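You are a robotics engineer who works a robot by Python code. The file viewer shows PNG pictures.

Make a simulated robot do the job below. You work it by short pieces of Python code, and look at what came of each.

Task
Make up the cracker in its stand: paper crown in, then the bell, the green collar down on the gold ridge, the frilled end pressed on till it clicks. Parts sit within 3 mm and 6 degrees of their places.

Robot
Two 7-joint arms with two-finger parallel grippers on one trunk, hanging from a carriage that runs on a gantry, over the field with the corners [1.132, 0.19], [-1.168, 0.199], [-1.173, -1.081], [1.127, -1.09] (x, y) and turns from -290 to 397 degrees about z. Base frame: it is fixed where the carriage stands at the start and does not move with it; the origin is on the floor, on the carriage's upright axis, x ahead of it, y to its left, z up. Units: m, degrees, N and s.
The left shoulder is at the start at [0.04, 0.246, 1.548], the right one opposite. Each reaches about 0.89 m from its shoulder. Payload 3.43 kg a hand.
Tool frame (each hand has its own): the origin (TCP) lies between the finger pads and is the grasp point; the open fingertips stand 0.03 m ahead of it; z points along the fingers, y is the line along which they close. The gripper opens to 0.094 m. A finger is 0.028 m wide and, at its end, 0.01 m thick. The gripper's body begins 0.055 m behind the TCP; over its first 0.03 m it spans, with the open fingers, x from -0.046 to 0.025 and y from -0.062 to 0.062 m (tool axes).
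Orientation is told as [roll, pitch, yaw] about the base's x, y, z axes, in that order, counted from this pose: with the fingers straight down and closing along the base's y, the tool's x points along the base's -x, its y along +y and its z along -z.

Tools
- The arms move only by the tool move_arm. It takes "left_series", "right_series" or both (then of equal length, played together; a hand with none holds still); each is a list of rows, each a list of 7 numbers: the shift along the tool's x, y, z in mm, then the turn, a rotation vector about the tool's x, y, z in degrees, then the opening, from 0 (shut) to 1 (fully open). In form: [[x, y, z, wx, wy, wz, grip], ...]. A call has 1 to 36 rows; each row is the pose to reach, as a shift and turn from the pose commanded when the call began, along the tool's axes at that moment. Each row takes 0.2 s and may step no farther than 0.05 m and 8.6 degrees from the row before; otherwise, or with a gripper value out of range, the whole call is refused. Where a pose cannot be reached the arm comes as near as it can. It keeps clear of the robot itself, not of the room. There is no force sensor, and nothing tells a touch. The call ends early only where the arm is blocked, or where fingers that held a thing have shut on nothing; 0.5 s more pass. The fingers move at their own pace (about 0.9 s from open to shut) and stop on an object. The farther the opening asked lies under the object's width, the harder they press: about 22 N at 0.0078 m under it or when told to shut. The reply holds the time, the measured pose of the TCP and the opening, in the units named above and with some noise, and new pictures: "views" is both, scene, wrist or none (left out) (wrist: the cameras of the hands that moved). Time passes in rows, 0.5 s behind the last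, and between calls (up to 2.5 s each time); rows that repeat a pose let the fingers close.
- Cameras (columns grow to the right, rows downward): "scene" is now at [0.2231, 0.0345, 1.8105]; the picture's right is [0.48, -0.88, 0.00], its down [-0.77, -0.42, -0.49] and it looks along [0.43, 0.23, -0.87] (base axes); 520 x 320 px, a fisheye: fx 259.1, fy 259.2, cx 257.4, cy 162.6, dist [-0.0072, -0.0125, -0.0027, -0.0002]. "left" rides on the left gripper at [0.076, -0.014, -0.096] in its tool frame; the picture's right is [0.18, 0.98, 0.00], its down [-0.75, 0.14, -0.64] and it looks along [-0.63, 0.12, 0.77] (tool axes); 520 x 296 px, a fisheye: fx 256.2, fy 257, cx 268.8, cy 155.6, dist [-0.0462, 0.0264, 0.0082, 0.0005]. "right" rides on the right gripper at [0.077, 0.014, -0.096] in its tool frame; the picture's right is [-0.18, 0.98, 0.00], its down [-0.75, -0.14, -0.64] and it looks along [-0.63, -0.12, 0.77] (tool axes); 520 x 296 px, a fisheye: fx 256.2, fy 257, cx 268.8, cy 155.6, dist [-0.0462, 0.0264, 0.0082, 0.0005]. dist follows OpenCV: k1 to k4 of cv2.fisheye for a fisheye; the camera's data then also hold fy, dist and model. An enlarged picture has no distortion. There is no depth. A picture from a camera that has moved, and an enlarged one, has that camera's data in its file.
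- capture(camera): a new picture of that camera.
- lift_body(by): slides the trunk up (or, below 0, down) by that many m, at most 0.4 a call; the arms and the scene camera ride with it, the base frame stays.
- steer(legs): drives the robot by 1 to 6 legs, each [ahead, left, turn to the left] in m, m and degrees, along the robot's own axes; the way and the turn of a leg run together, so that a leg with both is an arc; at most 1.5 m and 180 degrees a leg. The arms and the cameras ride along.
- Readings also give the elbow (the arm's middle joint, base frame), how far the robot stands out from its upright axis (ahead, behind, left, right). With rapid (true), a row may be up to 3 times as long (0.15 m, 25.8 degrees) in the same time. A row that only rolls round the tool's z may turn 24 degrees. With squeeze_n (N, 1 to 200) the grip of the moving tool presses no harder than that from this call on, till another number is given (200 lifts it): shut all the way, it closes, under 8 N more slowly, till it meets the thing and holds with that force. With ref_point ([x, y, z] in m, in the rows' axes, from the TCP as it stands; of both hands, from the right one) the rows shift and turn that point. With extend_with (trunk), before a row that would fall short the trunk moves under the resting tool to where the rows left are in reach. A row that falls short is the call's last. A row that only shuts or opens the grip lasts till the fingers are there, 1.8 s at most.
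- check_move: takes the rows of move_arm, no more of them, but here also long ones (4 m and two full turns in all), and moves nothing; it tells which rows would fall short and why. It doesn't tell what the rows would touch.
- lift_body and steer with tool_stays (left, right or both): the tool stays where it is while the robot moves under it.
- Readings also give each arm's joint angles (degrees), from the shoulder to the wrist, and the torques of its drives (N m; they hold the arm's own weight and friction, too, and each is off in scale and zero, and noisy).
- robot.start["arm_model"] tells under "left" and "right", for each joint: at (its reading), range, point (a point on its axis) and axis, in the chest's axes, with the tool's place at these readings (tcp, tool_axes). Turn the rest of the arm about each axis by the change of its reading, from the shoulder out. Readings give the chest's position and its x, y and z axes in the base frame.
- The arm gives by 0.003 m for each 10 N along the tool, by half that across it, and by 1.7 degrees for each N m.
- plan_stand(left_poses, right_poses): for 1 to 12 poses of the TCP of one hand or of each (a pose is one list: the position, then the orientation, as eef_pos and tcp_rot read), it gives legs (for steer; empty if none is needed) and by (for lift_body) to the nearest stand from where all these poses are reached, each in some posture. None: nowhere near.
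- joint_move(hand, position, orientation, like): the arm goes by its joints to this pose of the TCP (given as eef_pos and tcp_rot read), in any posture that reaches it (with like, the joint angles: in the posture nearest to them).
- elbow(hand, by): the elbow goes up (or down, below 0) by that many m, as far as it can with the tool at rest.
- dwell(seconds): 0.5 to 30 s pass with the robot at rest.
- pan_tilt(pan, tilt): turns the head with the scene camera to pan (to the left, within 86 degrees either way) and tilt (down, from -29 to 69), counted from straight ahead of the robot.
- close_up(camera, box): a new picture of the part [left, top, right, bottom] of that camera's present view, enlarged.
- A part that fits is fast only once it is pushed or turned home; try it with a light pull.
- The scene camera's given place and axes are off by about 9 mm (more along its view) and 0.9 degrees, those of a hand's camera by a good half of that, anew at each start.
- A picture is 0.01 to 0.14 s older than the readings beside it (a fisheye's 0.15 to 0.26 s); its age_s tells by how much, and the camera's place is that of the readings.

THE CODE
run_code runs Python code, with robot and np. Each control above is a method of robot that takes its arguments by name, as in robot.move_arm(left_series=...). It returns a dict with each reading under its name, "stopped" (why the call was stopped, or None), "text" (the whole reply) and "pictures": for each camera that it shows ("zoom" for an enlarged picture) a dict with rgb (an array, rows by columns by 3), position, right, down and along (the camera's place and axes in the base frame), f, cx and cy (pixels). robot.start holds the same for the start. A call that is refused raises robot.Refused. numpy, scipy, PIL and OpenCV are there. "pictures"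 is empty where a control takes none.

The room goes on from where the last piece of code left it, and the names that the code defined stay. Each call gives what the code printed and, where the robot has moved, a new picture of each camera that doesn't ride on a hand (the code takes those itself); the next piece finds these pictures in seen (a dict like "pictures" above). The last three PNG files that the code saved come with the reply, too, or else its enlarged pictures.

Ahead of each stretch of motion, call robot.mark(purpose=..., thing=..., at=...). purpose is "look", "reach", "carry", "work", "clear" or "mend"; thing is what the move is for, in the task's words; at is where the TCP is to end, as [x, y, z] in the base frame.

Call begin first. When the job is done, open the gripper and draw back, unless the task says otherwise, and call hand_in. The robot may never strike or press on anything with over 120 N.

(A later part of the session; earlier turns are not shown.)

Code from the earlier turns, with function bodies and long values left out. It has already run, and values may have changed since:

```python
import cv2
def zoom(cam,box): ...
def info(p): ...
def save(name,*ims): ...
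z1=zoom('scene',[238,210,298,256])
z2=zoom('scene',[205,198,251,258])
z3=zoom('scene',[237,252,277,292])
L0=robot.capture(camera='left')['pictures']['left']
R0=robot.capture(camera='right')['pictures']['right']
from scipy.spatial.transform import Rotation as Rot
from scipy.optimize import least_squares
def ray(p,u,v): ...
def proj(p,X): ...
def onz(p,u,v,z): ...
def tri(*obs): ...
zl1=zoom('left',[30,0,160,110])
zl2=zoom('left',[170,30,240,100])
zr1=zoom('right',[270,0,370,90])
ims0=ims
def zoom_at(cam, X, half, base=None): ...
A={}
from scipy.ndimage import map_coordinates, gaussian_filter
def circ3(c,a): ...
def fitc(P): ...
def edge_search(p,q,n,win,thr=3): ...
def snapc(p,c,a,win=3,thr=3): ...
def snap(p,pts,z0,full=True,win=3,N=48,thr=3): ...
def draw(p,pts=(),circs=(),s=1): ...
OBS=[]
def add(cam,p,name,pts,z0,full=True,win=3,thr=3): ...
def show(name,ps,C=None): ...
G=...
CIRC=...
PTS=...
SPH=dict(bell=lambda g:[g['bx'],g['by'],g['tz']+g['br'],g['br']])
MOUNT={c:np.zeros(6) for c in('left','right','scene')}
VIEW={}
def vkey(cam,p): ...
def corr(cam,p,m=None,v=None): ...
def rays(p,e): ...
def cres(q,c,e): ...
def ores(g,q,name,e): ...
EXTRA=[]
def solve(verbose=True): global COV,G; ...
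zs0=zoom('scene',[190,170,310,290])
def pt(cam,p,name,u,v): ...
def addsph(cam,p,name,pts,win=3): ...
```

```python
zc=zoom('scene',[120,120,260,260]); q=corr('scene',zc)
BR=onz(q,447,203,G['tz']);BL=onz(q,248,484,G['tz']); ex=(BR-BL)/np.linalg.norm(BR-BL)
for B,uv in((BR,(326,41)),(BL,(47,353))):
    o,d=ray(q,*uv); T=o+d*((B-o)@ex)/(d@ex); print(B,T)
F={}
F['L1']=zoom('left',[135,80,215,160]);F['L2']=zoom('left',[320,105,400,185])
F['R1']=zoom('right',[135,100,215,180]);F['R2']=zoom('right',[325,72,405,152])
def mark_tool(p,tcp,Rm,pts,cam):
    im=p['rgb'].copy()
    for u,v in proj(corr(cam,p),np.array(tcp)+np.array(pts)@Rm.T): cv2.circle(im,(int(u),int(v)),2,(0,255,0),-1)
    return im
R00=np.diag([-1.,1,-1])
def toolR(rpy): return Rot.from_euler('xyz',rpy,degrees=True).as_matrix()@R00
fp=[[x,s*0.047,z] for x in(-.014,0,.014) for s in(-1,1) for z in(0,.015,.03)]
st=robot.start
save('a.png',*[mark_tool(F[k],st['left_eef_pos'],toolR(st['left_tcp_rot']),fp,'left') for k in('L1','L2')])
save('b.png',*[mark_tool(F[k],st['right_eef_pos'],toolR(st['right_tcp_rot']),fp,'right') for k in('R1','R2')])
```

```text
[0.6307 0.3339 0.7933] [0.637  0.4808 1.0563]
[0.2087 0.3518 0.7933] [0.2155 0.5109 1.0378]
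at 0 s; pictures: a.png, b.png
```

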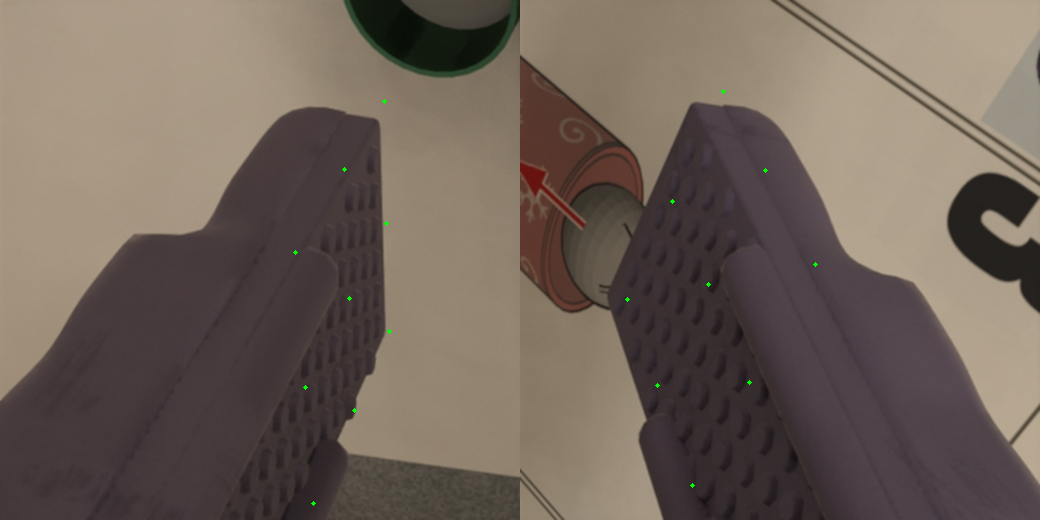

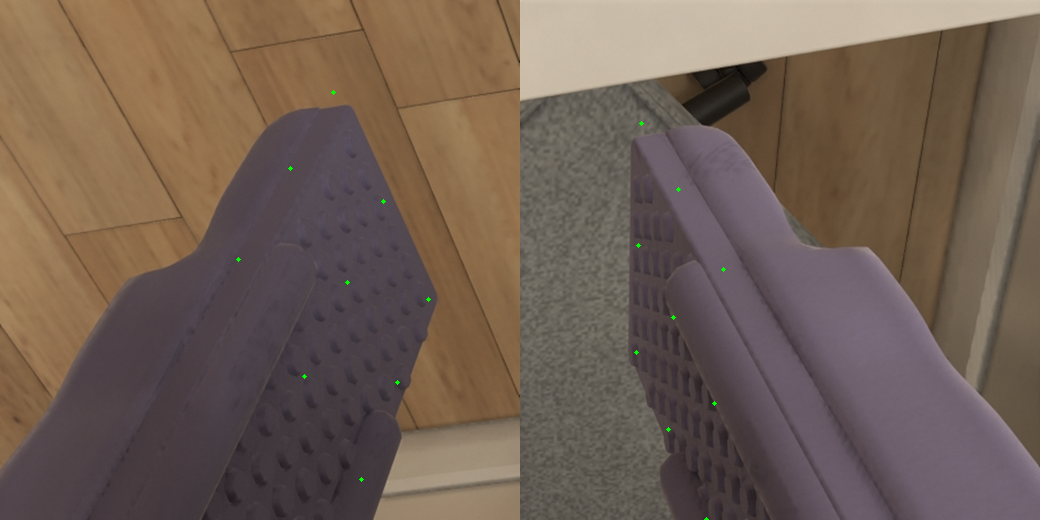

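```python
for i in range(4):
    r=robot.capture(camera='left'); p=r['pictures']['left']
    print({k:v for k,v in r.items() if k not in('pictures',)},p['position'],p['along'])
r=robot.capture(camera='right'); p=r['pictures']['right'];print(p['position'],p['along'])
print(robot.plan_stand(right_poses=[[0.5336,0.0508,0.86,0,0,0],[0.4465,0.1267,1.04,0,0,0],[0.4465,0.1267,0.99,0,0,0]],left_poses=[[0.483,0.279,0.83,0,0,0],[0.359,0.1775,0.826,0,0,0],[0.342,0.251,0.86,0,0,0],[0.4465,0.1267,1.05,0,0,0],[0.4465,0.1267,0.93,0,0,0]]))
```

```text
{'stopped': None, 'text': 'taken', 'taken': ''} [0.3511 0.3511 1.1601] [ 0.6299  0.1175 -0.7677]
{'stopped': None, 'text': 'taken', 'taken': ''} [0.3511 0.3511 1.1601] [ 0.6299  0.1175 -0.7677]
{'stopped': None, 'text': 'taken', 'taken': ''} [0.3511 0.3511 1.1601] [ 0.6299  0.1175 -0.7677]
{'stopped': None, 'text': 'taken', 'taken': ''} [0.3511 0.3511 1.1601] [ 0.6299  0.1175 -0.7677]
[ 0.4731 -0.0254  1.2264] [ 0.6312 -0.1173 -0.7667]
{'stopped': None, 'text': 'legs: [[0.15, 0.15, 0.0]]\nby: -0.1', 'legs': [[0.15, 0.15, 0.0]], 'by': -0.1, 'pictures': {}}
at 0 s; pictures: scene
```

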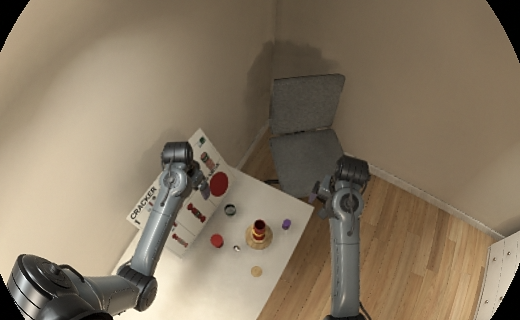

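```python
AM=robot.start['arm_model']
def fk(h,q,chest=np.array([0,0,1.548]),elbow=False):
    m=AM[h]; T=np.eye(4); pts=[]
    for i in range(7):
        pts.append((T@np.r_[m['point'][i],1])[:3]+chest)
        R=Rot.from_rotvec(np.array(m['axis'][i])*np.radians(q[i]-m['at'][i])).as_matrix(); P=np.array(m['point'][i])
        M=np.eye(4);M[:3,:3]=R;M[:3,3]=P-R@P;T=T@M
    out=(T@np.r_[m['tcp'],1])[:3]+chest, T[:3,:3]@np.array(m['tool_axes']).T
    return out+(pts,) if elbow else out
def ik(h,pos,rpy,dz,q0=None):
    rg=np.array(AM[h]['range']); q0=np.array(AM[h]['at']) if q0 is None else q0; Rt=toolR(rpy); ch=np.array([0,0,1.548+dz])
    def f(q):
        p,R=fk(h,q,ch); u=(q-rg.mean(1))/(rg[:,1]-rg[:,0])*2
        return np.r_[(p-pos)*1000,Rot.from_matrix(R@Rt.T).as_rotvec()*300,u**6*1.0]
    s=least_squares(f,q0,bounds=(rg[:,0],rg[:,1])); return s.x.round(0),round(np.linalg.norm(s.fun[:6]),1)
for dz in(-0.10,-0.13,-0.16):
    print(dz)
    for h,pos,yaw in[('right',[0.5336,0.0508,0.858],0),('right',[0.4465,0.1267,1.045],0),('left',[0.425,0.367,1.064],0),('left',[0.359,0.1775,0.826],0),('left',[0.483,0.279,0.83],0),('left',[0.4465,0.1267,1.05],0),('left',[0.342,0.251,1.05],0)]:
        print('  ',h,pos,*ik(h,np.array(pos),[0,0,yaw],dz))
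G.update(fw=0.014,fz=0.03,fy=0.047)
FO=[('left',F['L1'],(1,-1),(379,121)),('left',F['L1'],(-1,-1),(386,332)),('left',F['L2'],(1,1),(173,102)),('left',F['L2'],(-1,1),(88,296)),
    ('right',F['R1'],(1,-1),(351,106)),('right',F['R1'],(-1,-1),(438,298)),('right',F['R2'],(1,1),(112,140)),('right',F['R2'],(-1,1),(109,355))]
def fing(g,m):
    out=[(g['fw']-.014)/.001,(g['fz']-.03)/.001,(g['fy']-.047)/.0006]
    for cam,p,(a,b),(u,v) in FO:
        q=corr(cam,p,m[cam],np.zeros(6)); X=np.array(st[cam+'_eef_pos'])+toolR(st[cam+'_tcp_rot'])@[a*g['fw'],b*g['fy'],g['fz']]
        out+=list((proj(q,X)[0]-[u,v])/4)
    return np.array(out)
EXTRA[:]=[fing]; solve(); print(fing(G,MOUNT))
```

```text
-0.1
   right [0.5336, 0.0508, 0.858] [ 43. -21. -25.  16.  -7. -63.  39.] 0.1
   right [0.4465, 0.1267, 1.045] [  25.  -18.  -46.   74.   24. -106.   25.] 0.0
   left [0.425, 0.367, 1.064] [   5.    2.   17.  111.   -0. -115.  -17.] 10.7
   left [0.359, 0.1775, 0.826] [ -1.  13. -16.  85. -50. -75.  66.] 0.0
   left [0.483, 0.279, 0.83] [ 17.  14.  -8.  60. -49. -69.  50.] 0.0
   left [0.4465, 0.1267, 1.05] [   9.   -1.  -18.  106.    5. -115.   14.] 0.0
   left [0.342, 0.251, 1.05] [ -12.   -0.    1.  127.    0. -115.   -1.] 3.7
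-0.13
   right [0.5336, 0.0508, 0.858] [ 42. -16. -32.  28. -31. -68.  63.] 0.0
   right [0.4465, 0.1267, 1.045] [  27.  -18.  -47.   77.   25. -110.   25.] 0.0
   left [0.425, 0.367, 1.064] [   5.    2.   17.  114.   -0. -115.  -17.] 30.6
   left [0.359, 0.1775, 0.826] [ -5.   6.  -8.  91. -51. -83.  59.] 0.0
   left [0.483, 0.279, 0.83] [ 15.  10.   1.  67. -52. -78.  48.] 0.0
   left [0.4465, 0.1267, 1.05] [   9.   -3.  -16.  109.   -0. -115.   16.] 18.4
   left [0.342, 0.251, 1.05] [ -13.   -0.    1.  131.   -0. -115.   -1.] 23.2
-0.16
   right [0.5336, 0.0508, 0.858] [ 44. -14. -34.  32. -46. -70.  79.] 0.0
   right [0.4465, 0.1267, 1.045] [  29.  -18.  -47.   80.   23. -114.   27.] 0.0
   left [0.425, 0.367, 1.064] [   5.    2.   17.  117.   -0. -115.  -17.] 50.3
   left [0.359, 0.1775, 0.826] [-10.   3. -18. 100.  25. -90.  -7.] 0.0
   left [0.483, 0.279, 0.83] [ 14.   5.   9.  73. -54. -86.  44.] 0.0
   left [0.4465, 0.1267, 1.05] [   9.   -3.  -16.  111.   -0. -115.   16.] 38.2
   left [0.342, 0.251, 1.05] [ -13.   -0.    1.  134.   -0. -115.   -1.] 42.7
cost 45.35816283843367
tz=794.1±2.3  tx=444.4±1.0  ty=127.3±0.4  tt=962.0±1.9  tro=20.0±0.1  tri=17.9±0.1  cx=481.3±1.1  cy=280.0±0.5  ch=30.1±0.3  cro=22.2±0.1  cri=20.7±0.1  kx=531.6±1.1  ky=51.1±0.5  kh=55.1±0.3  kr=14.8±0.1  sh=11.0±0.3  sr=55.0±0.1  bx=357.0±0.9  by=178.3±0.5  br=12.4±0.1  ex=339.7±1.1  ey=252.0±1.1  eh=64.1±3.1  qx=664.0±1.5  qy=-22.6±1.0  hx=313.4±1.2  hy=68.0±1.7  hh=11.1±2.3  ax=626.5±1.7  ay=333.4±1.3  fw=13.3±0.2  fz=30.2±0.9  fy=46.8±0.5
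left [ 2.7687 -1.6266 -4.9878] [ 0.4302 -0.2647  0.2328] ± [0.4183 0.6844 1.7857] [0.083  0.1253 0.0996]
right [ 1.3242  1.6068 -2.1543] [ 0.0091 -0.3689 -0.5614] ± [0.3602 0.6975 1.7721] [0.0934 0.1048 0.097 ]
scene [ 5.0243  6.3664 -2.8058] [0.7756 0.774  0.11  ] ± [1.6084 1.5009 2.1516] [0.1046 0.1159 0.1237]
[('l', 'tube_o', 1.18), ('r', 'col_b', 1.31), ('l', 'bell', 0.9)]
[-0.6741  0.1621 -0.4072  0.2733 -0.5596 -0.2448  0.079   0.1905  0.254
 -0.1507  0.218  -0.0759 -0.0692 -0.0025  0.1362  0.0572  0.2796  0.0051
 -0.3535]
at 0 s; pictures: none, as the robot has not moved
```

```python
LOG=[]
def rep(r):
    global last; last=r; LOG.append(r)
    print('t',r.get('t'),'stopped',r['stopped'])
    for h in('left','right'): print(h,r.get(h+'_eef_pos'),r.get(h+'_tcp_rot'),r.get(h+'_grip_width'),r.get(h+'_joint angles'),r.get(h+'_joint torques'))
    print(r.get('chest position'),r.get('robot x, y, heading'),r.get('left_elbow'))
print('wall',onz(corr('right',R0),402,90,0.0),onz(corr('right',R0),404,75,0.0))
robot.mark(purpose='reach',thing='paper crown',at=[0.532,0.051,0.86])
r=robot.steer(legs=[[0,0.09,0]],tool_stays='left'); rep(r)
r=robot.lift_body(by=-0.08,tool_stays='left'); rep(r); print(r['text'])
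R1=robot.capture(camera='right')['pictures']['right']; L1=robot.capture(camera='left')['pictures']['left']
print(info(R1),info(L1)); save('a.png',L1['rgb'],R1['rgb'])
```

```text
wall [1.1343 0.6177 0.    ] [1.0399 0.6236 0.    ]
t 1.2 stopped None
left [0.425, 0.3666, 1.0646] [0.0, 0.0, 0.0] 0.0941 [1.3, 4.6, 8.7, 99.7, 20.8, -102.4, -29.2] [10.37, 3.55, 0.69, 8.76, -0.03, -0.12, 0.0]
right [0.5492, -0.0324, 1.1311] [0.1, 0.0, 0.0] 0.0943 [27.8, -9.3, -24.1, 74.2, 14.9, -103.7, 11.1] [18.87, -5.26, -1.78, 9.54, 0.02, -0.12, -0.12]
[0.0005, 0.0108, 1.5486] [0.0044, 0.0094, -0.1] [0.0782, 0.2878, 1.2121]
t 1.8 stopped None
left [0.425, 0.3668, 1.0647] [0.0, 0.0, 0.0] 0.0941 [1.3, 4.6, 8.7, 99.7, 20.8, -102.4, -29.2] [10.09, 3.67, 0.94, 8.8, -0.03, -0.03, 0.01]
right [0.5492, -0.0313, 1.1292] [0.1, 0.0, 0.0] 0.0943 [27.8, -9.3, -24.1, 74.1, 14.9, -103.5, 11.0] [18.9, -6.01, -0.97, 9.7, 0.08, -0.11, -0.2]
[0.0005, 0.0108, 1.5486] [0.0044, 0.0094, -0.1] [0.0782, 0.2878, 1.2121]
t: 1.8
left_eef_pos: [0.425, 0.3668, 1.0647]
left_tcp_rot: [0.0, 0.0, 0.0]
left_grip_width: 0.0941
left_joint angles: [1.3, 4.6, 8.7, 99.7, 20.8, -102.4, -29.2]
left_joint torques: [10.09, 3.67, 0.94, 8.8, -0.03, -0.03, 0.01]
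left_elbow: [0.0782, 0.2878, 1.2121]
left hand out of reach, approached as far as the arm can: row 1
right_eef_pos: [0.5492, -0.0313, 1.1292]
right_tcp_rot: [0.1, 0.0, 0.0]
right_grip_width: 0.0943
right_joint angles: [27.8, -9.3, -24.1, 74.1, 14.9, -103.5, 11.0]
right_joint torques: [18.9, -6.01, -0.97, 9.7, 0.08, -0.11, -0.2]
right_elbow: [0.2211, -0.1692, 1.2656]
trunk travel left (down, up): [-0.78, 0.001]
robot x, y, heading: [0.0044, 0.0094, -0.1]
stands out: [0.595, 0.094, 0.419, 0.312]
chest position: [0.0005, 0.0108, 1.5486]
chest axes: [[1.0, 0.0, 0.0], [0.0, 1.0, 0.0], [0.0, 0.0, 1.0]]
head pan, tilt: [28.7, 60.8]
{'position': array([ 0.4737, -0.0161,  1.226 ]), 'right': array([ 0.1847,  0.9828, -0.0014]), 'down': array([ 0.7527, -0.1405,  0.6432]), 'along': array([ 0.632 , -0.1199, -0.7657]), 'f': 256.2, 'cx': 268.8, 'cy': 155.6, 'fy': 257.0, 'dist': array([-0.0462,  0.0264,  0.0082,  0.0005]), 'model': 'fisheye', 'age_s': 0.196} {'position': array([0.3504, 0.3514, 1.1604]), 'right': array([-0.184 ,  0.9829,  0.0002]), 'down': array([0.7529, 0.1408, 0.6428]), 'along': array([ 0.6318,  0.1183, -0.766 ]), 'f': 256.2, 'cx': 268.8, 'cy': 155.6, 'fy': 257.0, 'dist': array([-0.0462,  0.0264,  0.0082,  0.0005]), 'model': 'fisheye', 'age_s': 0.2}
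at 2 s; pictures: scene, a.png
```

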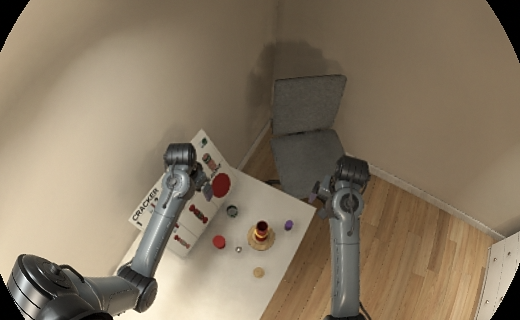

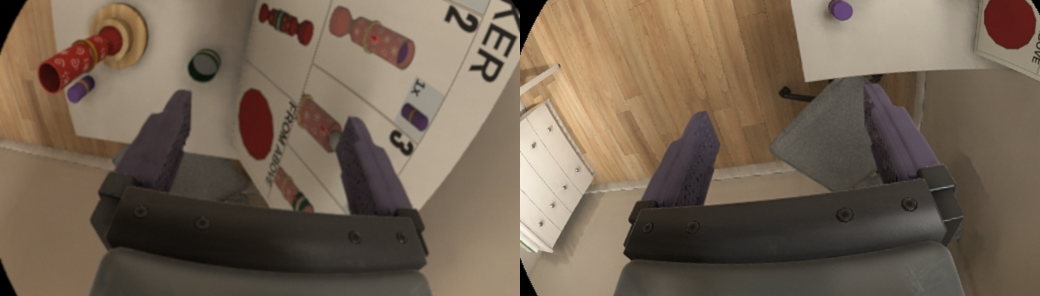

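```python
print(LOG[0]['text'])
for rows in ([[0,0,-40,0,0,0,1]],[[0,0,-10,0,0,0,1]],[[0,-90,0,0,0,0,1]],[[-20,-240,20,0,0,0,1]],[[68,-189,100,0,0,0,1],[68,-189,238,0,0,0,1]],[[-56,-87,100,0,0,0,1],[-56,-87,235,0,0,0,1]]):
    print(rows,robot.check_move(left_series=rows)['text'])
print(robot.check_move(right_series=[[18,82,100,0,0,0,1],[18,82,270,0,0,0,1]])['text'])
```

```text
t: 1.2
left_eef_pos: [0.425, 0.3666, 1.0646]
left_tcp_rot: [0.0, 0.0, 0.0]
left_grip_width: 0.0941
left_joint angles: [1.3, 4.6, 8.7, 99.7, 20.8, -102.4, -29.2]
left_joint torques: [10.37, 3.55, 0.69, 8.76, -0.03, -0.12, 0.0]
left_elbow: [0.0782, 0.2878, 1.2121]
right_eef_pos: [0.5492, -0.0324, 1.1311]
right_tcp_rot: [0.1, 0.0, 0.0]
right_grip_width: 0.0943
right_joint angles: [27.8, -9.3, -24.1, 74.2, 14.9, -103.7, 11.1]
right_joint torques: [18.87, -5.26, -1.78, 9.54, 0.02, -0.12, -0.12]
right_elbow: [0.2211, -0.1692, 1.2656]
trunk travel left (down, up): [-0.781, 0.0]
robot x, y, heading: [0.0044, 0.0094, -0.1]
stands out: [0.595, 0.094, 0.419, 0.312]
chest position: [0.0005, 0.0108, 1.5486]
chest axes: [[1.0, 0.0, 0.0], [0.0, 1.0, 0.0], [0.0, 0.0, 1.0]]
head pan, tilt: [28.7, 60.8]
cut short: leg 1
[[0, 0, -40, 0, 0, 0, 1]] left hand would fall short: row 1 (row 1: the arm would meet the robot's body; short by 0.041 m and 0.0 degrees; another posture of the arm reaches the last pose; with extend_with the robot looks for a place from which the rows are in reach)
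[[0, 0, -10, 0, 0, 0, 1]] every row is in reach
[[0, -90, 0, 0, 0, 0, 1]] left hand would fall short: row 1 (row 1: the arm would meet the robot's body; short by 0.066 m and 0.0 degrees; another posture of the arm reaches the last pose; with extend_with the robot looks for a place from which the rows are in reach)
[[-20, -240, 20, 0, 0, 0, 1]] left hand would fall short: row 1 (row 1: the arm would meet the robot's body; short by 0.204 m and 0.0 degrees; another posture of the arm reaches the last pose; with extend_with the robot looks for a place from which the rows are in reach)
[[68, -189, 100, 0, 0, 0, 1], [68, -189, 238, 0, 0, 0, 1]] every row is in reach
[[-56, -87, 100, 0, 0, 0, 1], [-56, -87, 235, 0, 0, 0, 1]] every row is in reach
right hand would fall short: row 2 (row 2: the arm is stretched; short by 0.096 m and 0.0 degrees; the last pose is in reach with the trunk moved by -0.2 m; with extend_with the robot looks for a place from which the rows are in reach)
at 2 s; pictures: scene
```

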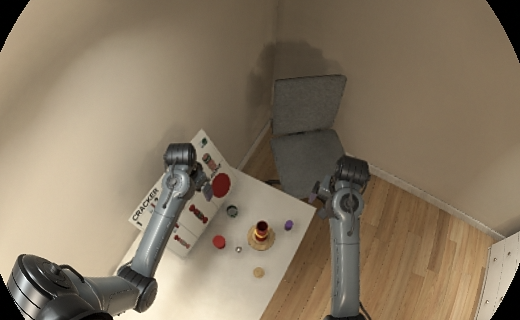

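```python
import re
CMD={h:[np.array(last[h+'_eef_pos']),toolR([0,0,0])] for h in('left','right')}
def row(h,pos,R,g):
    p0,R0_=CMD[h]; return list(R0_.T@(np.array(pos)-p0)*1000)+list(np.degrees(Rot.from_matrix(R0_.T@R).as_rotvec()))+[g]
def chk(h,wps):
    rows=[[float(x) for x in row(h,p,toolR(r),1)] for p,r in wps]
    return robot.check_move(**{h+'_series':rows})['text']
for h in('left','right'):
    for yaw in(-90,-60,-30,0,30,60,90):
        t=chk(h,[([0.4444,0.1273,1.0],[0,0,yaw]),([0.4444,0.1273,1.25],[0,0,yaw])])
        print(h,yaw,t[:135])
```

```text
left -90 left hand would fall short: row 2 (row 2: joint 6 at its end (1 is at the shoulder); short by 0.098 m and 0.0 degrees; another posture 
left -60 left hand would fall short: row 2 (row 2: joint 6 at its end (1 is at the shoulder); short by 0.096 m and 0.0 degrees; another posture 
left -30 left hand would fall short: row 2 (row 2: the arm would meet the robot's body; short by 0.185 m and 0.0 degrees; another posture of the
left 0 left hand would fall short: row 2 (row 2: the arm would meet the robot's body; short by 0.179 m and 0.0 degrees; another posture of the
left 30 left hand would fall short: row 2 (row 2: joint 6 at its end (1 is at the shoulder); short by 0.096 m and 0.0 degrees; another posture 
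left 60 left hand would fall short: row 1, 2 (row 1: the arm would meet the robot's body; short by 0.249 m and 60.0 degrees; another posture of
left 90 left hand would fall short: row 1, 2 (row 1: the arm would meet the robot's body; short by 0.249 m and 90.0 degrees; another posture of
right -90 right hand would fall short: row 1, 2 (row 1: the arm would meet the robot's body; short by 0.042 m and 16.0 degrees; another posture o
right -60 right hand would fall short: row 1, 2 (row 1: the arm would meet the robot's body; short by 0.044 m and 12.0 degrees; another posture o
right -30 right hand would fall short: row 1, 2 (row 1: the arm would meet the robot's body; short by 0.023 m and 3.0 degrees; another posture of
right 0 right hand would fall short: row 2 (row 2: the arm would meet the robot's body; short by 0.219 m and 0.0 degrees; another posture of th
right 30 right hand would fall short: row 2 (row 2: the arm would meet the robot's body; short by 0.2 m and 0.0 degrees; another posture of the 
right 60 right hand would fall short: row 2 (row 2: the arm would meet the robot's body; short by 0.17 m and 0.0 degrees; another posture of the
right 90 right hand would fall short: row 2 (row 2: the arm would meet the robot's body; short by 0.171 m and 0.0 degrees; another posture of th
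at 2 s; pictures: scene
```

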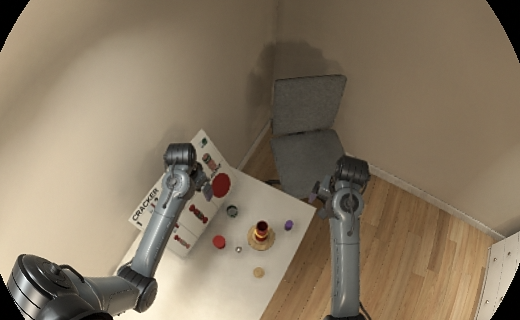

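```python
def chk2(wl,wr):
    rl=[[float(x) for x in row('left',p,toolR(r),1)] for p,r in wl]; rr=[[float(x) for x in row('right',p,toolR(r),1)] for p,r in wr]
    rr+= [rr[-1]]*(len(rl)-len(rr))
    return robot.check_move(left_series=rl,right_series=rr)['text']
T=[0.4444,0.1273];K=[0.5316,0.0511];B=[0.357,0.178];C=[0.481,0.280];E=[0.340,0.252]
for dz in(0.06,0.07,0.08,0.09):
  for yaw in(20,30,40):
    seq=[(K,1.03-dz),(K,0.858),(K,1.045),(T,1.045),(T,1.0),(T,1.02),(B,1.02),(B,0.826),(B,1.02),(T,1.02),(C,1.02),(C,0.835),(C,1.03),(T,1.03),(T,0.94),(T,1.02),(E,1.02),(E,0.865),(E,1.0),([0.39,0.19],1.05),(T,1.055),(T,1.0)]
    print(dz,yaw,chk2([(list(p)+[z+dz],[0,0,yaw]) for p,z in seq],[([0.50,-0.16,1.129],[0,0,40])])[:260])
```

```text
0.06 20 left hand would fall short: row 1, 2 (row 1: the arm would meet the robot's body; short by 0.298 m and 18.0 degrees; another posture of the arm reaches the last pose; with extend_with the robot looks for a place from which the rows are in reach)
right hand wou
0.06 30 left hand would fall short: row 1, 2 (row 1: the arm would meet the robot's body; short by 0.311 m and 28.0 degrees; another posture of the arm reaches the last pose; with extend_with the robot looks for a place from which the rows are in reach)
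right hand wou
0.06 40 left hand would fall short: row 1, 2 (row 1: the arm would meet the robot's body; short by 0.309 m and 37.0 degrees; another posture of the arm reaches the last pose; with extend_with the robot looks for a place from which the rows are in reach)
right hand wou
0.07 20 left hand would fall short: row 1, 2 (row 1: the arm would meet the robot's body; short by 0.298 m and 18.0 degrees; another posture of the arm reaches the last pose; with extend_with the robot looks for a place from which the rows are in reach)
right hand wou
0.07 30 left hand would fall short: row 1, 2 (row 1: the arm would meet the robot's body; short by 0.311 m and 28.0 degrees; another posture of the arm reaches the last pose; with extend_with the robot looks for a place from which the rows are in reach)
right hand wou
0.07 40 left hand would fall short: row 1, 2 (row 1: the arm would meet the robot's body; short by 0.309 m and 37.0 degrees; another posture of the arm reaches the last pose; with extend_with the robot looks for a place from which the rows are in reach)
right hand wou
0.08 20 left hand would fall short: row 1, 2 (row 1: the arm would meet the robot's body; short by 0.298 m and 18.0 degrees; another posture of the arm reaches the last pose; with extend_with the robot looks for a place from which the rows are in reach)
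right hand wou
0.08 30 left hand would fall short: row 1, 2 (row 1: the arm would meet the robot's body; short by 0.311 m and 28.0 degrees; another posture of the arm reaches the last pose; with extend_with the robot looks for a place from which the rows are in reach)
right hand wou
0.08 40 left hand would fall short: row 1, 2 (row 1: the arm would meet the robot's body; short by 0.309 m and 37.0 degrees; another posture of the arm reaches the last pose; with extend_with the robot looks for a place from which the rows are in reach)
right hand wou
0.09 20 left hand would fall short: row 1, 2 (row 1: the arm would meet the robot's body; short by 0.298 m and 18.0 degrees; another posture of the arm reaches the last pose; with extend_with the robot looks for a place from which the rows are in reach)
right hand wou
0.09 30 left hand would fall short: row 1, 2 (row 1: the arm would meet the robot's body; short by 0.311 m and 28.0 degrees; another posture of the arm reaches the last pose; with extend_with the robot looks for a place from which the rows are in reach)
right hand wou
0.09 40 left hand would fall short: row 1, 2 (row 1: the arm would meet the robot's body; short by 0.309 m and 37.0 degrees; another posture of the arm reaches the last pose; with extend_with the robot looks for a place from which the rows are in reach)
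right hand wou
at 2 s; pictures: scene
```

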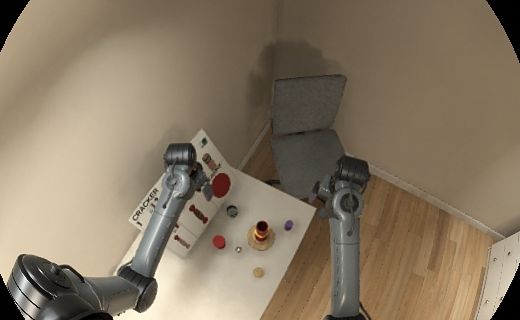

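```python
for wr in ([([0.53,-0.17,1.09],[0,0,45])],[([0.53,-0.17,1.07],[0,0,50])],[([0.55,-0.17,1.10],[0,0,55])],[([0.50,-0.16,1.06],[0,0,45])]):
    print(wr,chk('right',wr)[:160])
for dz in(0.06,0.07,0.08,0.09):
  for yaw in(20,30):
    seq=[(K,1.075-dz),(K,0.858),(K,1.045),(T,1.045),(T,1.0),(T,1.02),(B,1.02),(B,0.826),(B,1.02),(T,1.02),(C,1.02),(C,0.835),(C,1.03),(T,1.03),(T,0.94),(T,1.02),(E,1.02),(E,0.865),(E,1.0),([0.39,0.19],1.05),(T,1.055),(T,1.0)]
    t=chk2([([0.49,0.29,1.05],[0,0,0]),([0.525,0.17,1.06],[0,0,yaw/2])]+[(list(p)+[z+dz],[0,0,yaw]) for p,z in seq],[([0.54,-0.10,1.10],[0,0,25]),([0.53,-0.17,1.07],[0,0,50])])
    print(dz,yaw,t[:200],'|', 'right' in t)
```

```text
[([0.53, -0.17, 1.09], [0, 0, 45])] right hand would fall short: row 1 (row 1: the arm would meet the robot's body; short by 0.06 m and 19.0 degrees; another posture of the arm reaches the last po
[([0.53, -0.17, 1.07], [0, 0, 50])] every row is in reach
[([0.55, -0.17, 1.1], [0, 0, 55])] right hand would fall short: row 1 (row 1: the arm would meet the robot's body; short by 0.071 m and 28.0 degrees; another posture of the arm reaches the last p
[([0.5, -0.16, 1.06], [0, 0, 45])] every row is in reach
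0.06 20 left hand would fall short: row 4 (row 4: the arm would meet the robot's body; short by 0.115 m and 0.0 degrees; another posture of the arm reaches the last pose; with extend_with the robot looks for  | False
0.06 30 left hand would fall short: row 4 (row 4: the arm would meet the robot's body; short by 0.125 m and 0.0 degrees; another posture of the arm reaches the last pose; with extend_with the robot looks for  | False
0.07 20 left hand would fall short: row 4 (row 4: the arm would meet the robot's body; short by 0.109 m and 0.0 degrees; another posture of the arm reaches the last pose; with extend_with the robot looks for  | False
0.07 30 left hand would fall short: row 4 (row 4: the arm would meet the robot's body; short by 0.116 m and 0.0 degrees; another posture of the arm reaches the last pose; with extend_with the robot looks for  | False
0.08 20 left hand would fall short: row 4 (row 4: the arm would meet the robot's body; short by 0.1 m and 0.0 degrees; another posture of the arm reaches the last pose; with extend_with the robot looks for a  | False
0.08 30 left hand would fall short: row 4 (row 4: the arm would meet the robot's body; short by 0.103 m and 0.0 degrees; another posture of the arm reaches the last pose; with extend_with the robot looks for  | False
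0.09 20 left hand would fall short: row 4 (row 4: the arm would meet the robot's body; short by 0.09 m and 0.0 degrees; another posture of the arm reaches the last pose; with extend_with the robot looks for a | False
0.09 30 left hand would fall short: row 4 (row 4: the arm would meet the robot's body; short by 0.095 m and 0.0 degrees; another posture of the arm reaches the last pose; with extend_with the robot looks for  | False
at 2 s; pictures: scene
```

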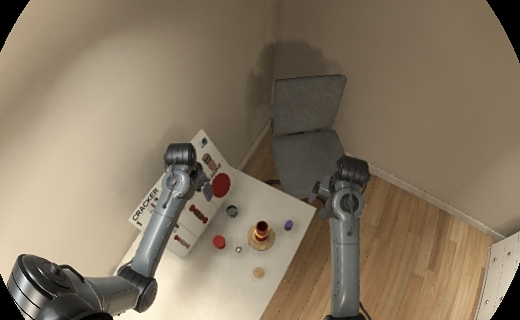

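```python
def emu(sx,sy,dz,yk,yt):
    off=np.array([sx,sy,dz])
    seq=[(K,1.0,yk),(K,0.858,yk),(K,0.96,yk),(K,1.04,yt),(T,1.04,yt),(T,1.0,yt),(T,1.02,yt),(B,1.01,yt),(B,0.826,yt),(B,1.01,yt),(T,1.02,yt),(C,1.02,yt),(C,0.835,yt),(C,1.03,yt),(T,1.03,yt),(T,0.94,yt),(T,1.02,yt),(E,1.0,yt),(E,0.865,yt),(E,1.0,yt),([0.39,0.19],1.05,yt),(T,1.06,yt),(T,1.0,yt)]
    return chk('left',[(np.array(list(p)+[z])-off,[0,0,y]) for p,z,y in seq])
for a in[(0.04,-0.15,0,0,0),(0.04,-0.15,0,0,-30),(0.04,-0.15,0,0,-45),(0.04,-0.2,0,0,-30),(0.05,-0.2,0,0,0),(0.05,-0.2,0,0,-30),(0.05,-0.17,0,20,50),(0.06,-0.17,0,0,-40)]:
    print(a,emu(*a)[:170])
```

```text
(0.04, -0.15, 0, 0, 0) left hand would fall short: row 22 (row 22: the arm would meet the robot's body; short by 0.042 m and 0.0 degrees; another posture of the arm reaches the last pose; with 
(0.04, -0.15, 0, 0, -30) every row is in reach
(0.04, -0.15, 0, 0, -45) every row is in reach
(0.04, -0.2, 0, 0, -30) every row is in reach
(0.05, -0.2, 0, 0, 0) every row is in reach
(0.05, -0.2, 0, 0, -30) every row is in reach
(0.05, -0.17, 0, 20, 50) left hand would fall short: row 9 (row 9: the arm would meet the robot's body; short by 0.109 m and 0.0 degrees; another posture of the arm reaches the last pose; with ex
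(0.06, -0.17, 0, 0, -40) every row is in reach
at 2 s; pictures: scene
```

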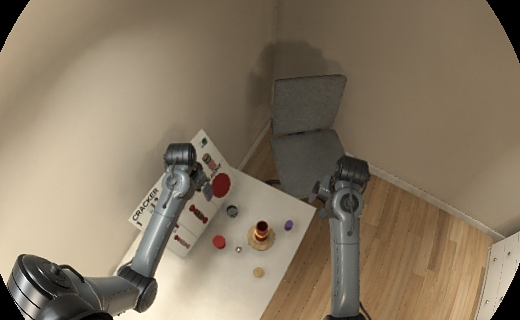

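```python
robot.mark(purpose='reach',thing='paper crown',at=[0.532,0.051,0.86])
r=robot.steer(legs=[[0.05,-0.18,0]]); rep(r); print(r['text'][-120:])
L2=robot.capture(camera='left')['pictures']['left']; S2=r['pictures']['scene']
A['L2_tube']=zoom_at('left',[G['tx'],G['ty'],G['tt']],45,corr('left',L2))
A['L2_crown']=zoom_at('left',[G['kx'],G['ky'],0.825],30,corr('left',L2))
A['L2_col']=zoom_at('left',[G['cx'],G['cy'],0.81],30,corr('left',L2))
save('a.png',cv2.resize(L2['rgb'],None,fx=2,fy=2))
def ov(cam,p,names): return draw(corr(cam,p),circs=[np.array(CIRC[n](G)) for n in names])
save('b.png',ov('left',A['L2_tube'],['tube_o','tube_i']),ov('left',A['L2_crown'],['cr_t','cr_b']),ov('left',A['L2_col'],['col_o','col_b']))
```

```text
t 3.6 stopped None
left [0.4764, 0.1889, 1.0636] [0.0, 0.0, -0.1] 0.0941 [1.3, 4.6, 8.7, 99.7, 20.8, -102.4, -29.2] [10.25, 3.07, 0.72, 8.78, -0.05, -0.02, 0.02]
right [0.598, -0.209, 1.1292] [0.1, 0.0, -0.1] 0.0943 [27.8, -9.3, -24.1, 74.1, 14.9, -103.5, 11.0] [19.43, -5.06, -1.58, 9.54, 0.08, -0.2, -0.14]
[0.0511, -0.1683, 1.5477] [0.0488, -0.1647, 0.0] [0.1283, 0.109, 1.2087]
1683, 1.5477]
chest axes: [[1.0, -0.0016, 0.0], [0.0016, 1.0, -0.0001], [0.0, 0.0001, 1.0]]
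head pan, tilt: [28.7, 60.8]
at 4 s; pictures: scene, a.png, b.png
```

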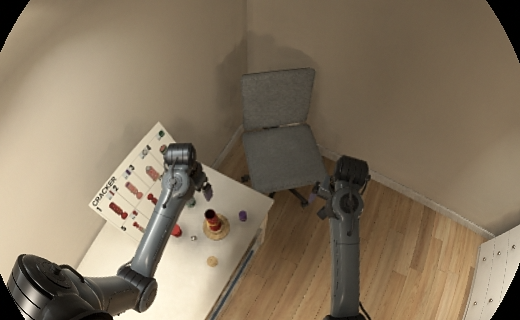

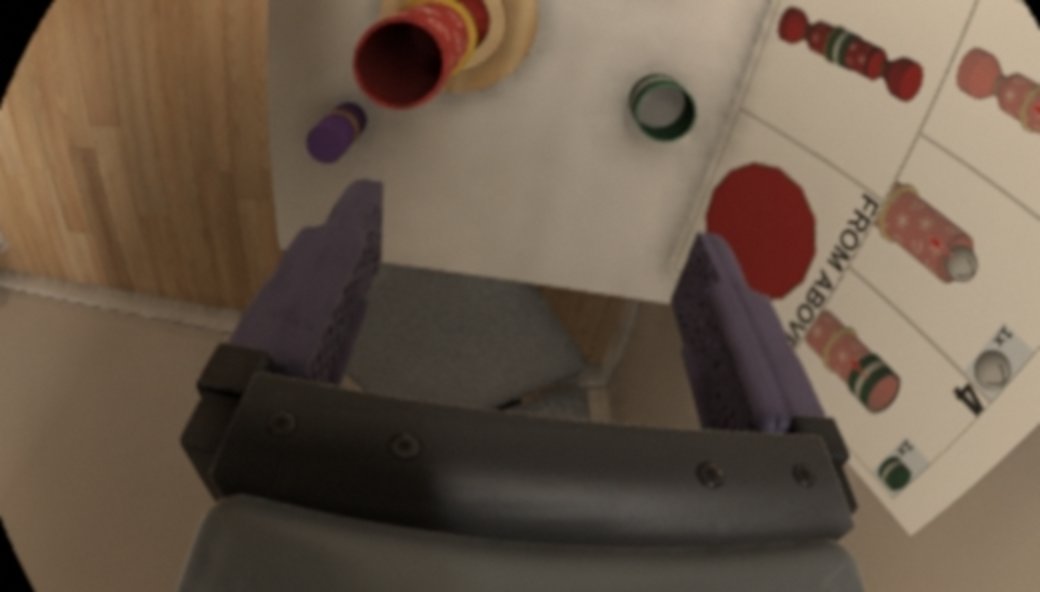

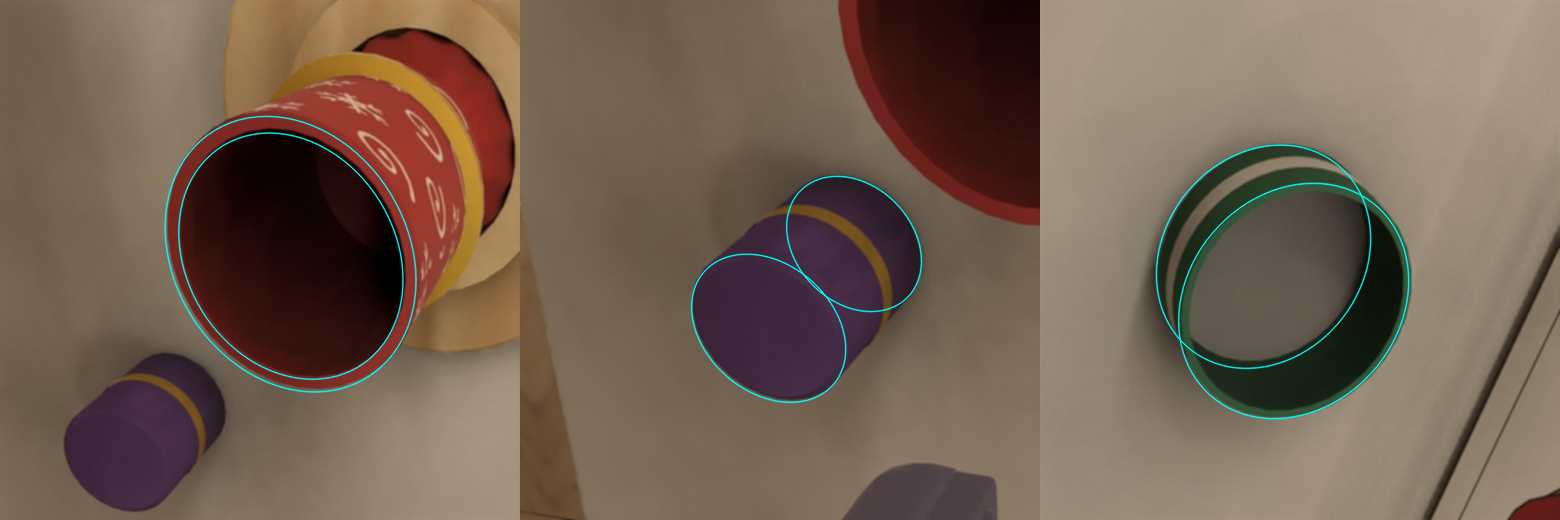

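```python
def auto(cam,p,name,side='full',span=80,win=6,N=60,thr=3,keep=True,c=None):
    q=corr(cam,p); c=np.array(CIRC[name](G)) if c is None else np.array(c); az=np.arctan2(c[1]-q['position'][1],c[0]-q['position'][0])
    if isinstance(side,str):
        a={'full':np.linspace(0,2*np.pi,N,endpoint=False),'far':az+np.radians(np.linspace(-span,span,N//2)),'near':az+np.pi+np.radians(np.linspace(-span,span,N//2))}[side]
    else: a=np.concatenate([az+np.radians(np.arange(s,e,4)) for s,e in side])
    e=snapc(q,c,a,win,thr)
    for it in range(2):
        s=least_squares(lambda x:cres(q,c+np.r_[x,0,0],e)*q['f'],[0,0],loss='cauchy',x_scale=1e-3); c=c+np.r_[s.x,0,0]
        if it==0: e=snapc(q,c,a,2.5,thr)
    res=np.abs(cres(q,c,e)*q['f']); e=e[res<max(1.0,2.5*np.median(res))]
    print(name,len(e),'/',len(a),c,'med px',np.median(res).round(2))
    if keep: OBS.append((cam,p,name,e))
    return e
auto('left',A['L2_tube'],'tube_i'); auto('left',A['L2_tube'],'tube_o','far')
auto('left',A['L2_crown'],'cr_t','far'); auto('left',A['L2_crown'],'cr_b','near',70)
auto('left',A['L2_col'],'col_o','far',win=3); auto('left',A['L2_col'],'col_i',win=3); auto('left',A['L2_col'],'col_b','near',60,win=3); auto('left',A['L2_col'],'col_bi','far',60,win=3)
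add('left',A['L2_tube'],'ridge',[(290,75),(320,55),(355,52),(400,64),(440,105)],.90,False)
add('left',A['L_crown'],'ridge',[(340,5),(385,65),(407,125),(400,165),(375,190)],.90,False,win=5)
A['S2']=zoom_at('scene',[0.43,0.13,0.83],40,corr('scene',S2)); zc2=zoom('scene',[88,120,185,230])
auto('scene',A['S2'],'tube_i',win=3);auto('scene',A['S2'],'cr_t','far',win=3);auto('scene',A['S2'],'cr_b','near',60,win=3)
solve()
A['S2e']=zoom_at('scene',[0.35,0.22,0.82],15,corr('scene',S2))
save('a.png',ov('scene',A['S2'],['tube_o','cr_t','ridge','st_t']),A['S2e']['rgb']);save('b.png',cv2.resize(zc2['rgb'],None,fx=2,fy=2,interpolation=cv2.INTER_CUBIC)); save('c.png',ov('left',A['L2_tube'],['ridge','tube_o']),ov('left',A['L_stand'],['ridge','tube_o','st_t']))
```

```text
tube_i 60 / 60 [0.4438 0.1276 0.962  0.0179] med px 0.13
tube_o 30 / 30 [0.4437 0.1276 0.962  0.02  ] med px 0.08
cr_t 30 / 30 [0.5311 0.0514 0.8491 0.0148] med px 0.14
cr_b 30 / 30 [0.5315 0.051  0.7951 0.0148] med px 0.16
col_o 30 / 30 [0.4811 0.2805 0.8241 0.0222] med px 0.09
col_i 60 / 60 [0.4811 0.2805 0.8241 0.0207] med px 0.13
col_b 30 / 30 [0.4811 0.2805 0.7941 0.0222] med px 0.12
col_bi 29 / 30 [0.4812 0.2805 0.7941 0.0207] med px 0.09
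left ridge 11 [0.4478 0.1276 0.9    0.0213]
left ridge 6 [0.4513 0.1287 0.9    0.0258]
tube_i 41 / 60 [0.4444 0.1273 0.962  0.0179] med px 0.04
cr_t 30 / 30 [0.5315 0.0512 0.8491 0.0148] med px 0.05
cr_b 30 / 30 [0.5318 0.0514 0.7951 0.0148] med px 0.08
cost 62.986121666663756
tz=795.0±2.0  tx=443.9±0.9  ty=127.5±0.3  tt=962.5±1.8  tro=19.9±0.1  tri=17.9±0.0  cx=480.9±1.0  cy=280.0±0.4  ch=29.9±0.2  cro=22.2±0.1  cri=20.6±0.1  kx=531.1±1.0  ky=51.3±0.4  kh=54.6±0.3  kr=14.8±0.1  sh=10.9±0.3  sr=54.9±0.1  bx=356.7±0.9  by=178.6±0.4  br=12.4±0.1  ex=339.5±1.0  ey=252.2±1.1  eh=63.9±3.1  qx=663.1±1.4  qy=-22.4±0.9  hx=313.2±1.1  hy=68.4±1.7  hh=10.9±2.3  gz=897.7±1.9  gr=23.7±0.1  ax=625.9±1.6  ay=333.2±1.2  fw=13.3±0.2  fz=30.2±0.9  fy=46.8±0.5
left [ 2.7861 -1.4981 -4.9496] [ 0.476  -0.2824  0.2258] ± [0.3202 0.6679 1.7245] [0.0614 0.0861 0.0839]
right [ 1.3436  1.6764 -2.6405] [ 0.0239 -0.3712 -0.5445] ± [0.3298 0.685  1.6957] [0.0873 0.0956 0.0939]
scene [ 4.0004  6.6536 -2.8542] [0.7806 0.8193 0.1484] ± [1.4647 1.3627 2.0451] [0.0864 0.1015 0.1117]
[('l', 'tube_o', 1.19), ('r', 'col_b', 1.28), ('l', 'bell', 0.92), ('l', 'ridge', 0.9)]
at 4 s; pictures: a.png, b.png, c.png
```

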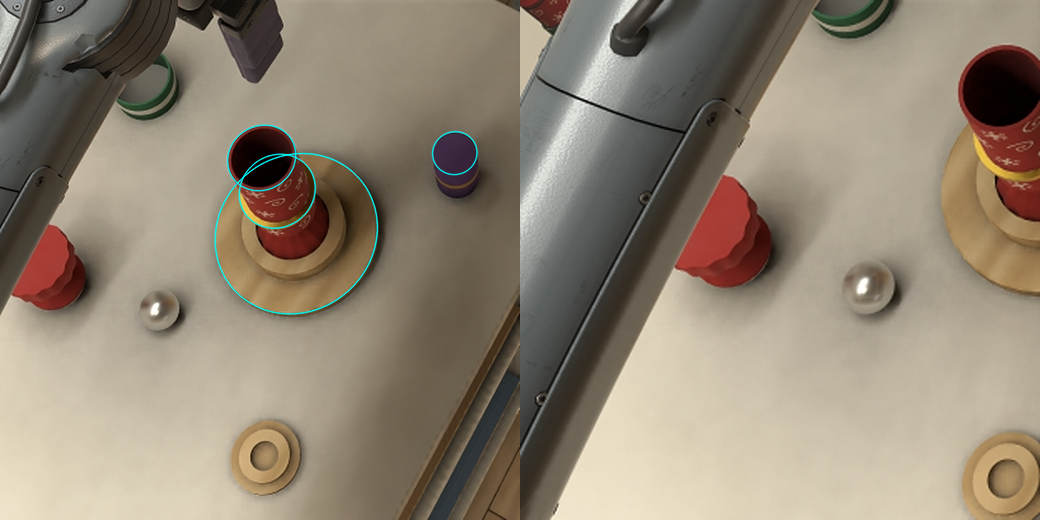

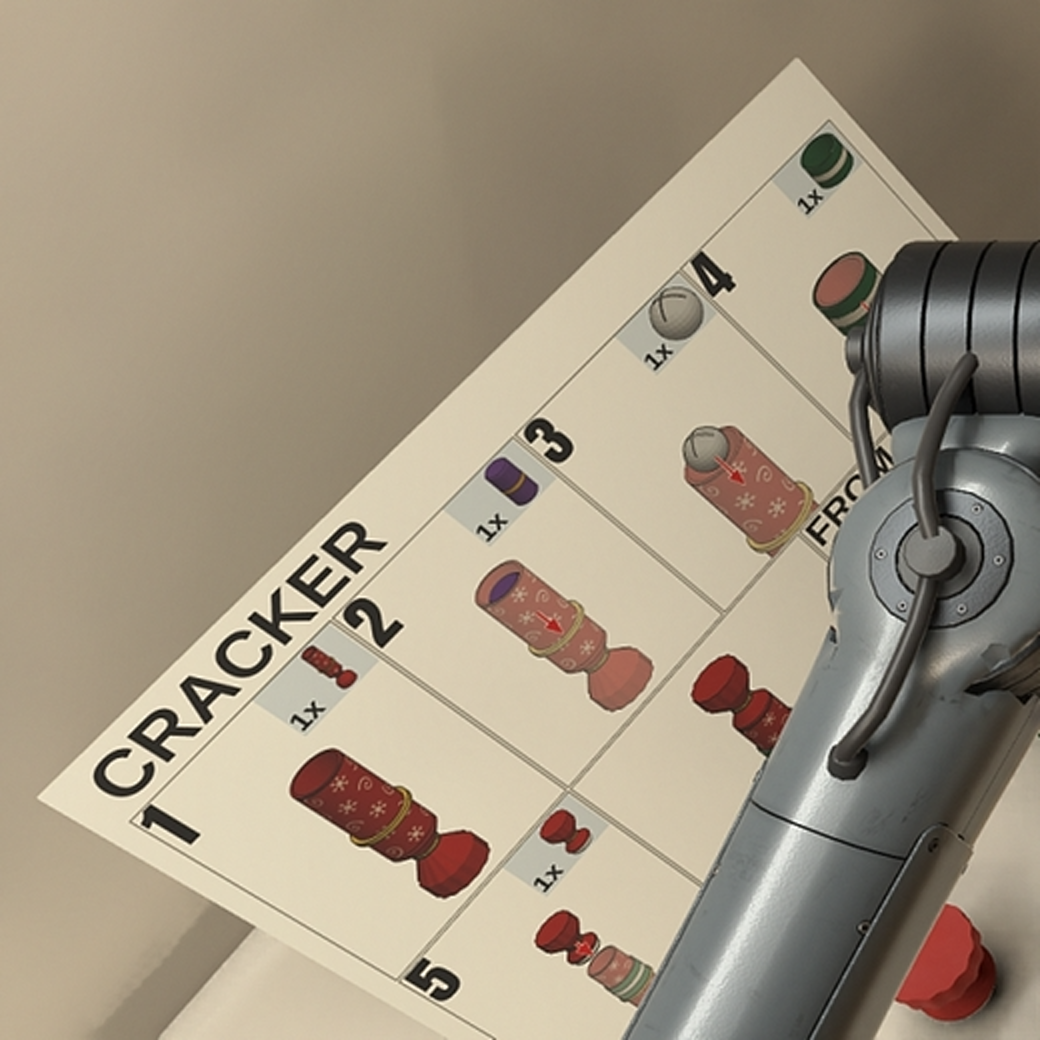

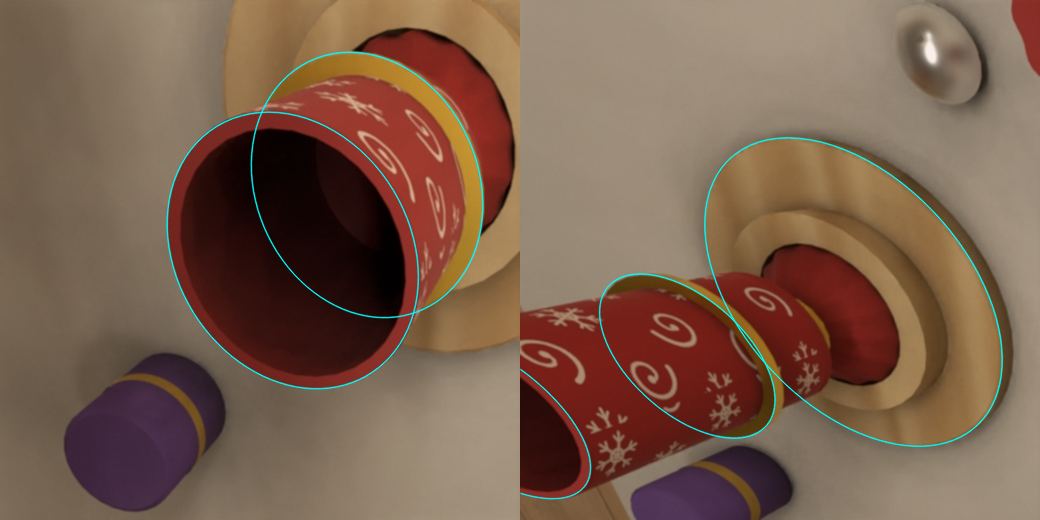

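```python
from scipy.ndimage import gaussian_filter1d
CUR=dict(p=np.array([0.4762,0.1888,1.0639]),yaw=0.0,g=1.0)
def tcp_from_cam(p):
    q0=corr('left',L0,v=np.zeros(6)); Rc0=np.stack([q0['right'],q0['down'],q0['along']],1)
    t=Rc0.T@(np.array(st['left_eef_pos'])-q0['position']); Rr=Rc0.T@toolR(st['left_tcp_rot'])
    q=corr('left',p); Rc=np.stack([q['right'],q['down'],q['along']],1)
    return q['position']+Rc@t, Rot.from_matrix(Rc@Rr@R00).as_euler('xyz',degrees=True)
def plan(wps,v=0.2,acc=0.4,round_=0.015):
    # wps: (x,y,z,yaw,grip); smooth path from CUR
    W=np.array([list(CUR['p'])+[CUR['yaw'],CUR['g']]]+[list(w) for w in wps],float)
    d=np.maximum(np.linalg.norm(np.diff(W[:,:3],axis=0),axis=1),np.abs(np.diff(W[:,3]))*v*0.2/7.5); d=np.maximum(d,1e-4)
    s=np.r_[0,np.cumsum(d)]; Ls=s[-1]; ss=np.linspace(0,Ls,801)
    P=np.stack([np.interp(ss,s,W[:,k]) for k in range(5)],1)
    if len(wps)>1 and round_>0:
        Pp=np.r_[2*P[0]-P[:0:-1],P,2*P[-1]-P[-2::-1]]; P=gaussian_filter1d(Pp,min(round_/Ls*800,190),axis=0)[800:1601]
    vv=min(v,np.sqrt(acc*Ls)); Tt=Ls/vv+vv/acc; n=max(1,int(np.ceil(Tt/0.2))); t=np.arange(1,n+1)/n*Tt; ta=vv/acc
    sv=np.where(t<ta,.5*acc*t**2,np.where(t<Tt-ta,vv*(t-ta/2),Ls-.5*acc*(Tt-t)**2))
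    Q=np.stack([np.interp(sv,ss,P[:,k]) for k in range(5)],1); Q[-1]=W[-1]; return Q
def torows(Q):
    R=toolR([0,0,CUR['yaw']])
    return [[float(round(x,3)) for x in list(R.T@(q[:3]-CUR['p'])*1000)+[0,0,-(q[3]-CUR['yaw']),np.clip(q[4],0,1)]] for q in Q]
def go(wps=None,tail=(),Q=None,dry=False,**kw):
    global LP
    if Q is None: Q=plan(wps,**kw)
    for g in tail: Q=np.r_[Q,[np.r_[Q[-1,:4],g]]]
    rows=torows(Q); t=robot.check_move(left_series=rows)['text']
    if dry or 'every row' not in t: print(Q,t); assert dry; return
    r=robot.move_arm(left_series=rows,views='wrist'); LOG.append(r)
    CUR.update(p=Q[-1,:3].copy(),yaw=Q[-1,3],g=Q[-1,4]); LP=r['pictures']['left']
    print('t',r['t'],'rows',len(rows),'stopped',r['stopped'],'cmd',CUR['p'],'read',r['left_eef_pos'],r['left_tcp_rot'],'w',r['left_grip_width'],'cam',*tcp_from_cam(LP))
    print('  q',r['left_joint angles'],'tq',r['left_joint torques'],'chest',r['chest position'])
    for l in r['text'].split('\n'):
        if not re.match(r'(t:|left_|right_|trunk tr|robot x|stands|chest|head)',l): print('  !!',l)
    return r
kx,ky=G['kx'],G['ky']
r=go([(kx,ky,1.02,0,0.75),(kx,ky,0.895,0,0.6)],round_=0.02)
L3=LP
A['L3_crown']=zoom_at('left',[kx,ky,0.83],60,corr('left',L3))
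save('a.png',cv2.resize(L3['rgb'],None,fx=1.75,fy=1.75),ov('left',A['L3_crown'],['cr_t','cr_b']))
```

```text
t 6.0 rows 10 stopped None cmd [0.5311 0.0513 0.895 ] read [0.5312, 0.0475, 0.8939] [-0.3, 0.1, 0.2] w 0.0571 cam [0.5294 0.0493 0.8939] [-0.1752  0.0931  0.0797]
  q [13.8, -5.6, 0.8, 57.9, 16.9, -71.0, -15.3] tq [12.88, -1.67, -0.48, 7.92, -0.1, 0.08, -0.05] chest [0.0512, -0.1688, 1.5477]
  !! left joints allow a turn about the tool's z of: [320.0, -40.0]
at 6 s; pictures: scene, a.png
```

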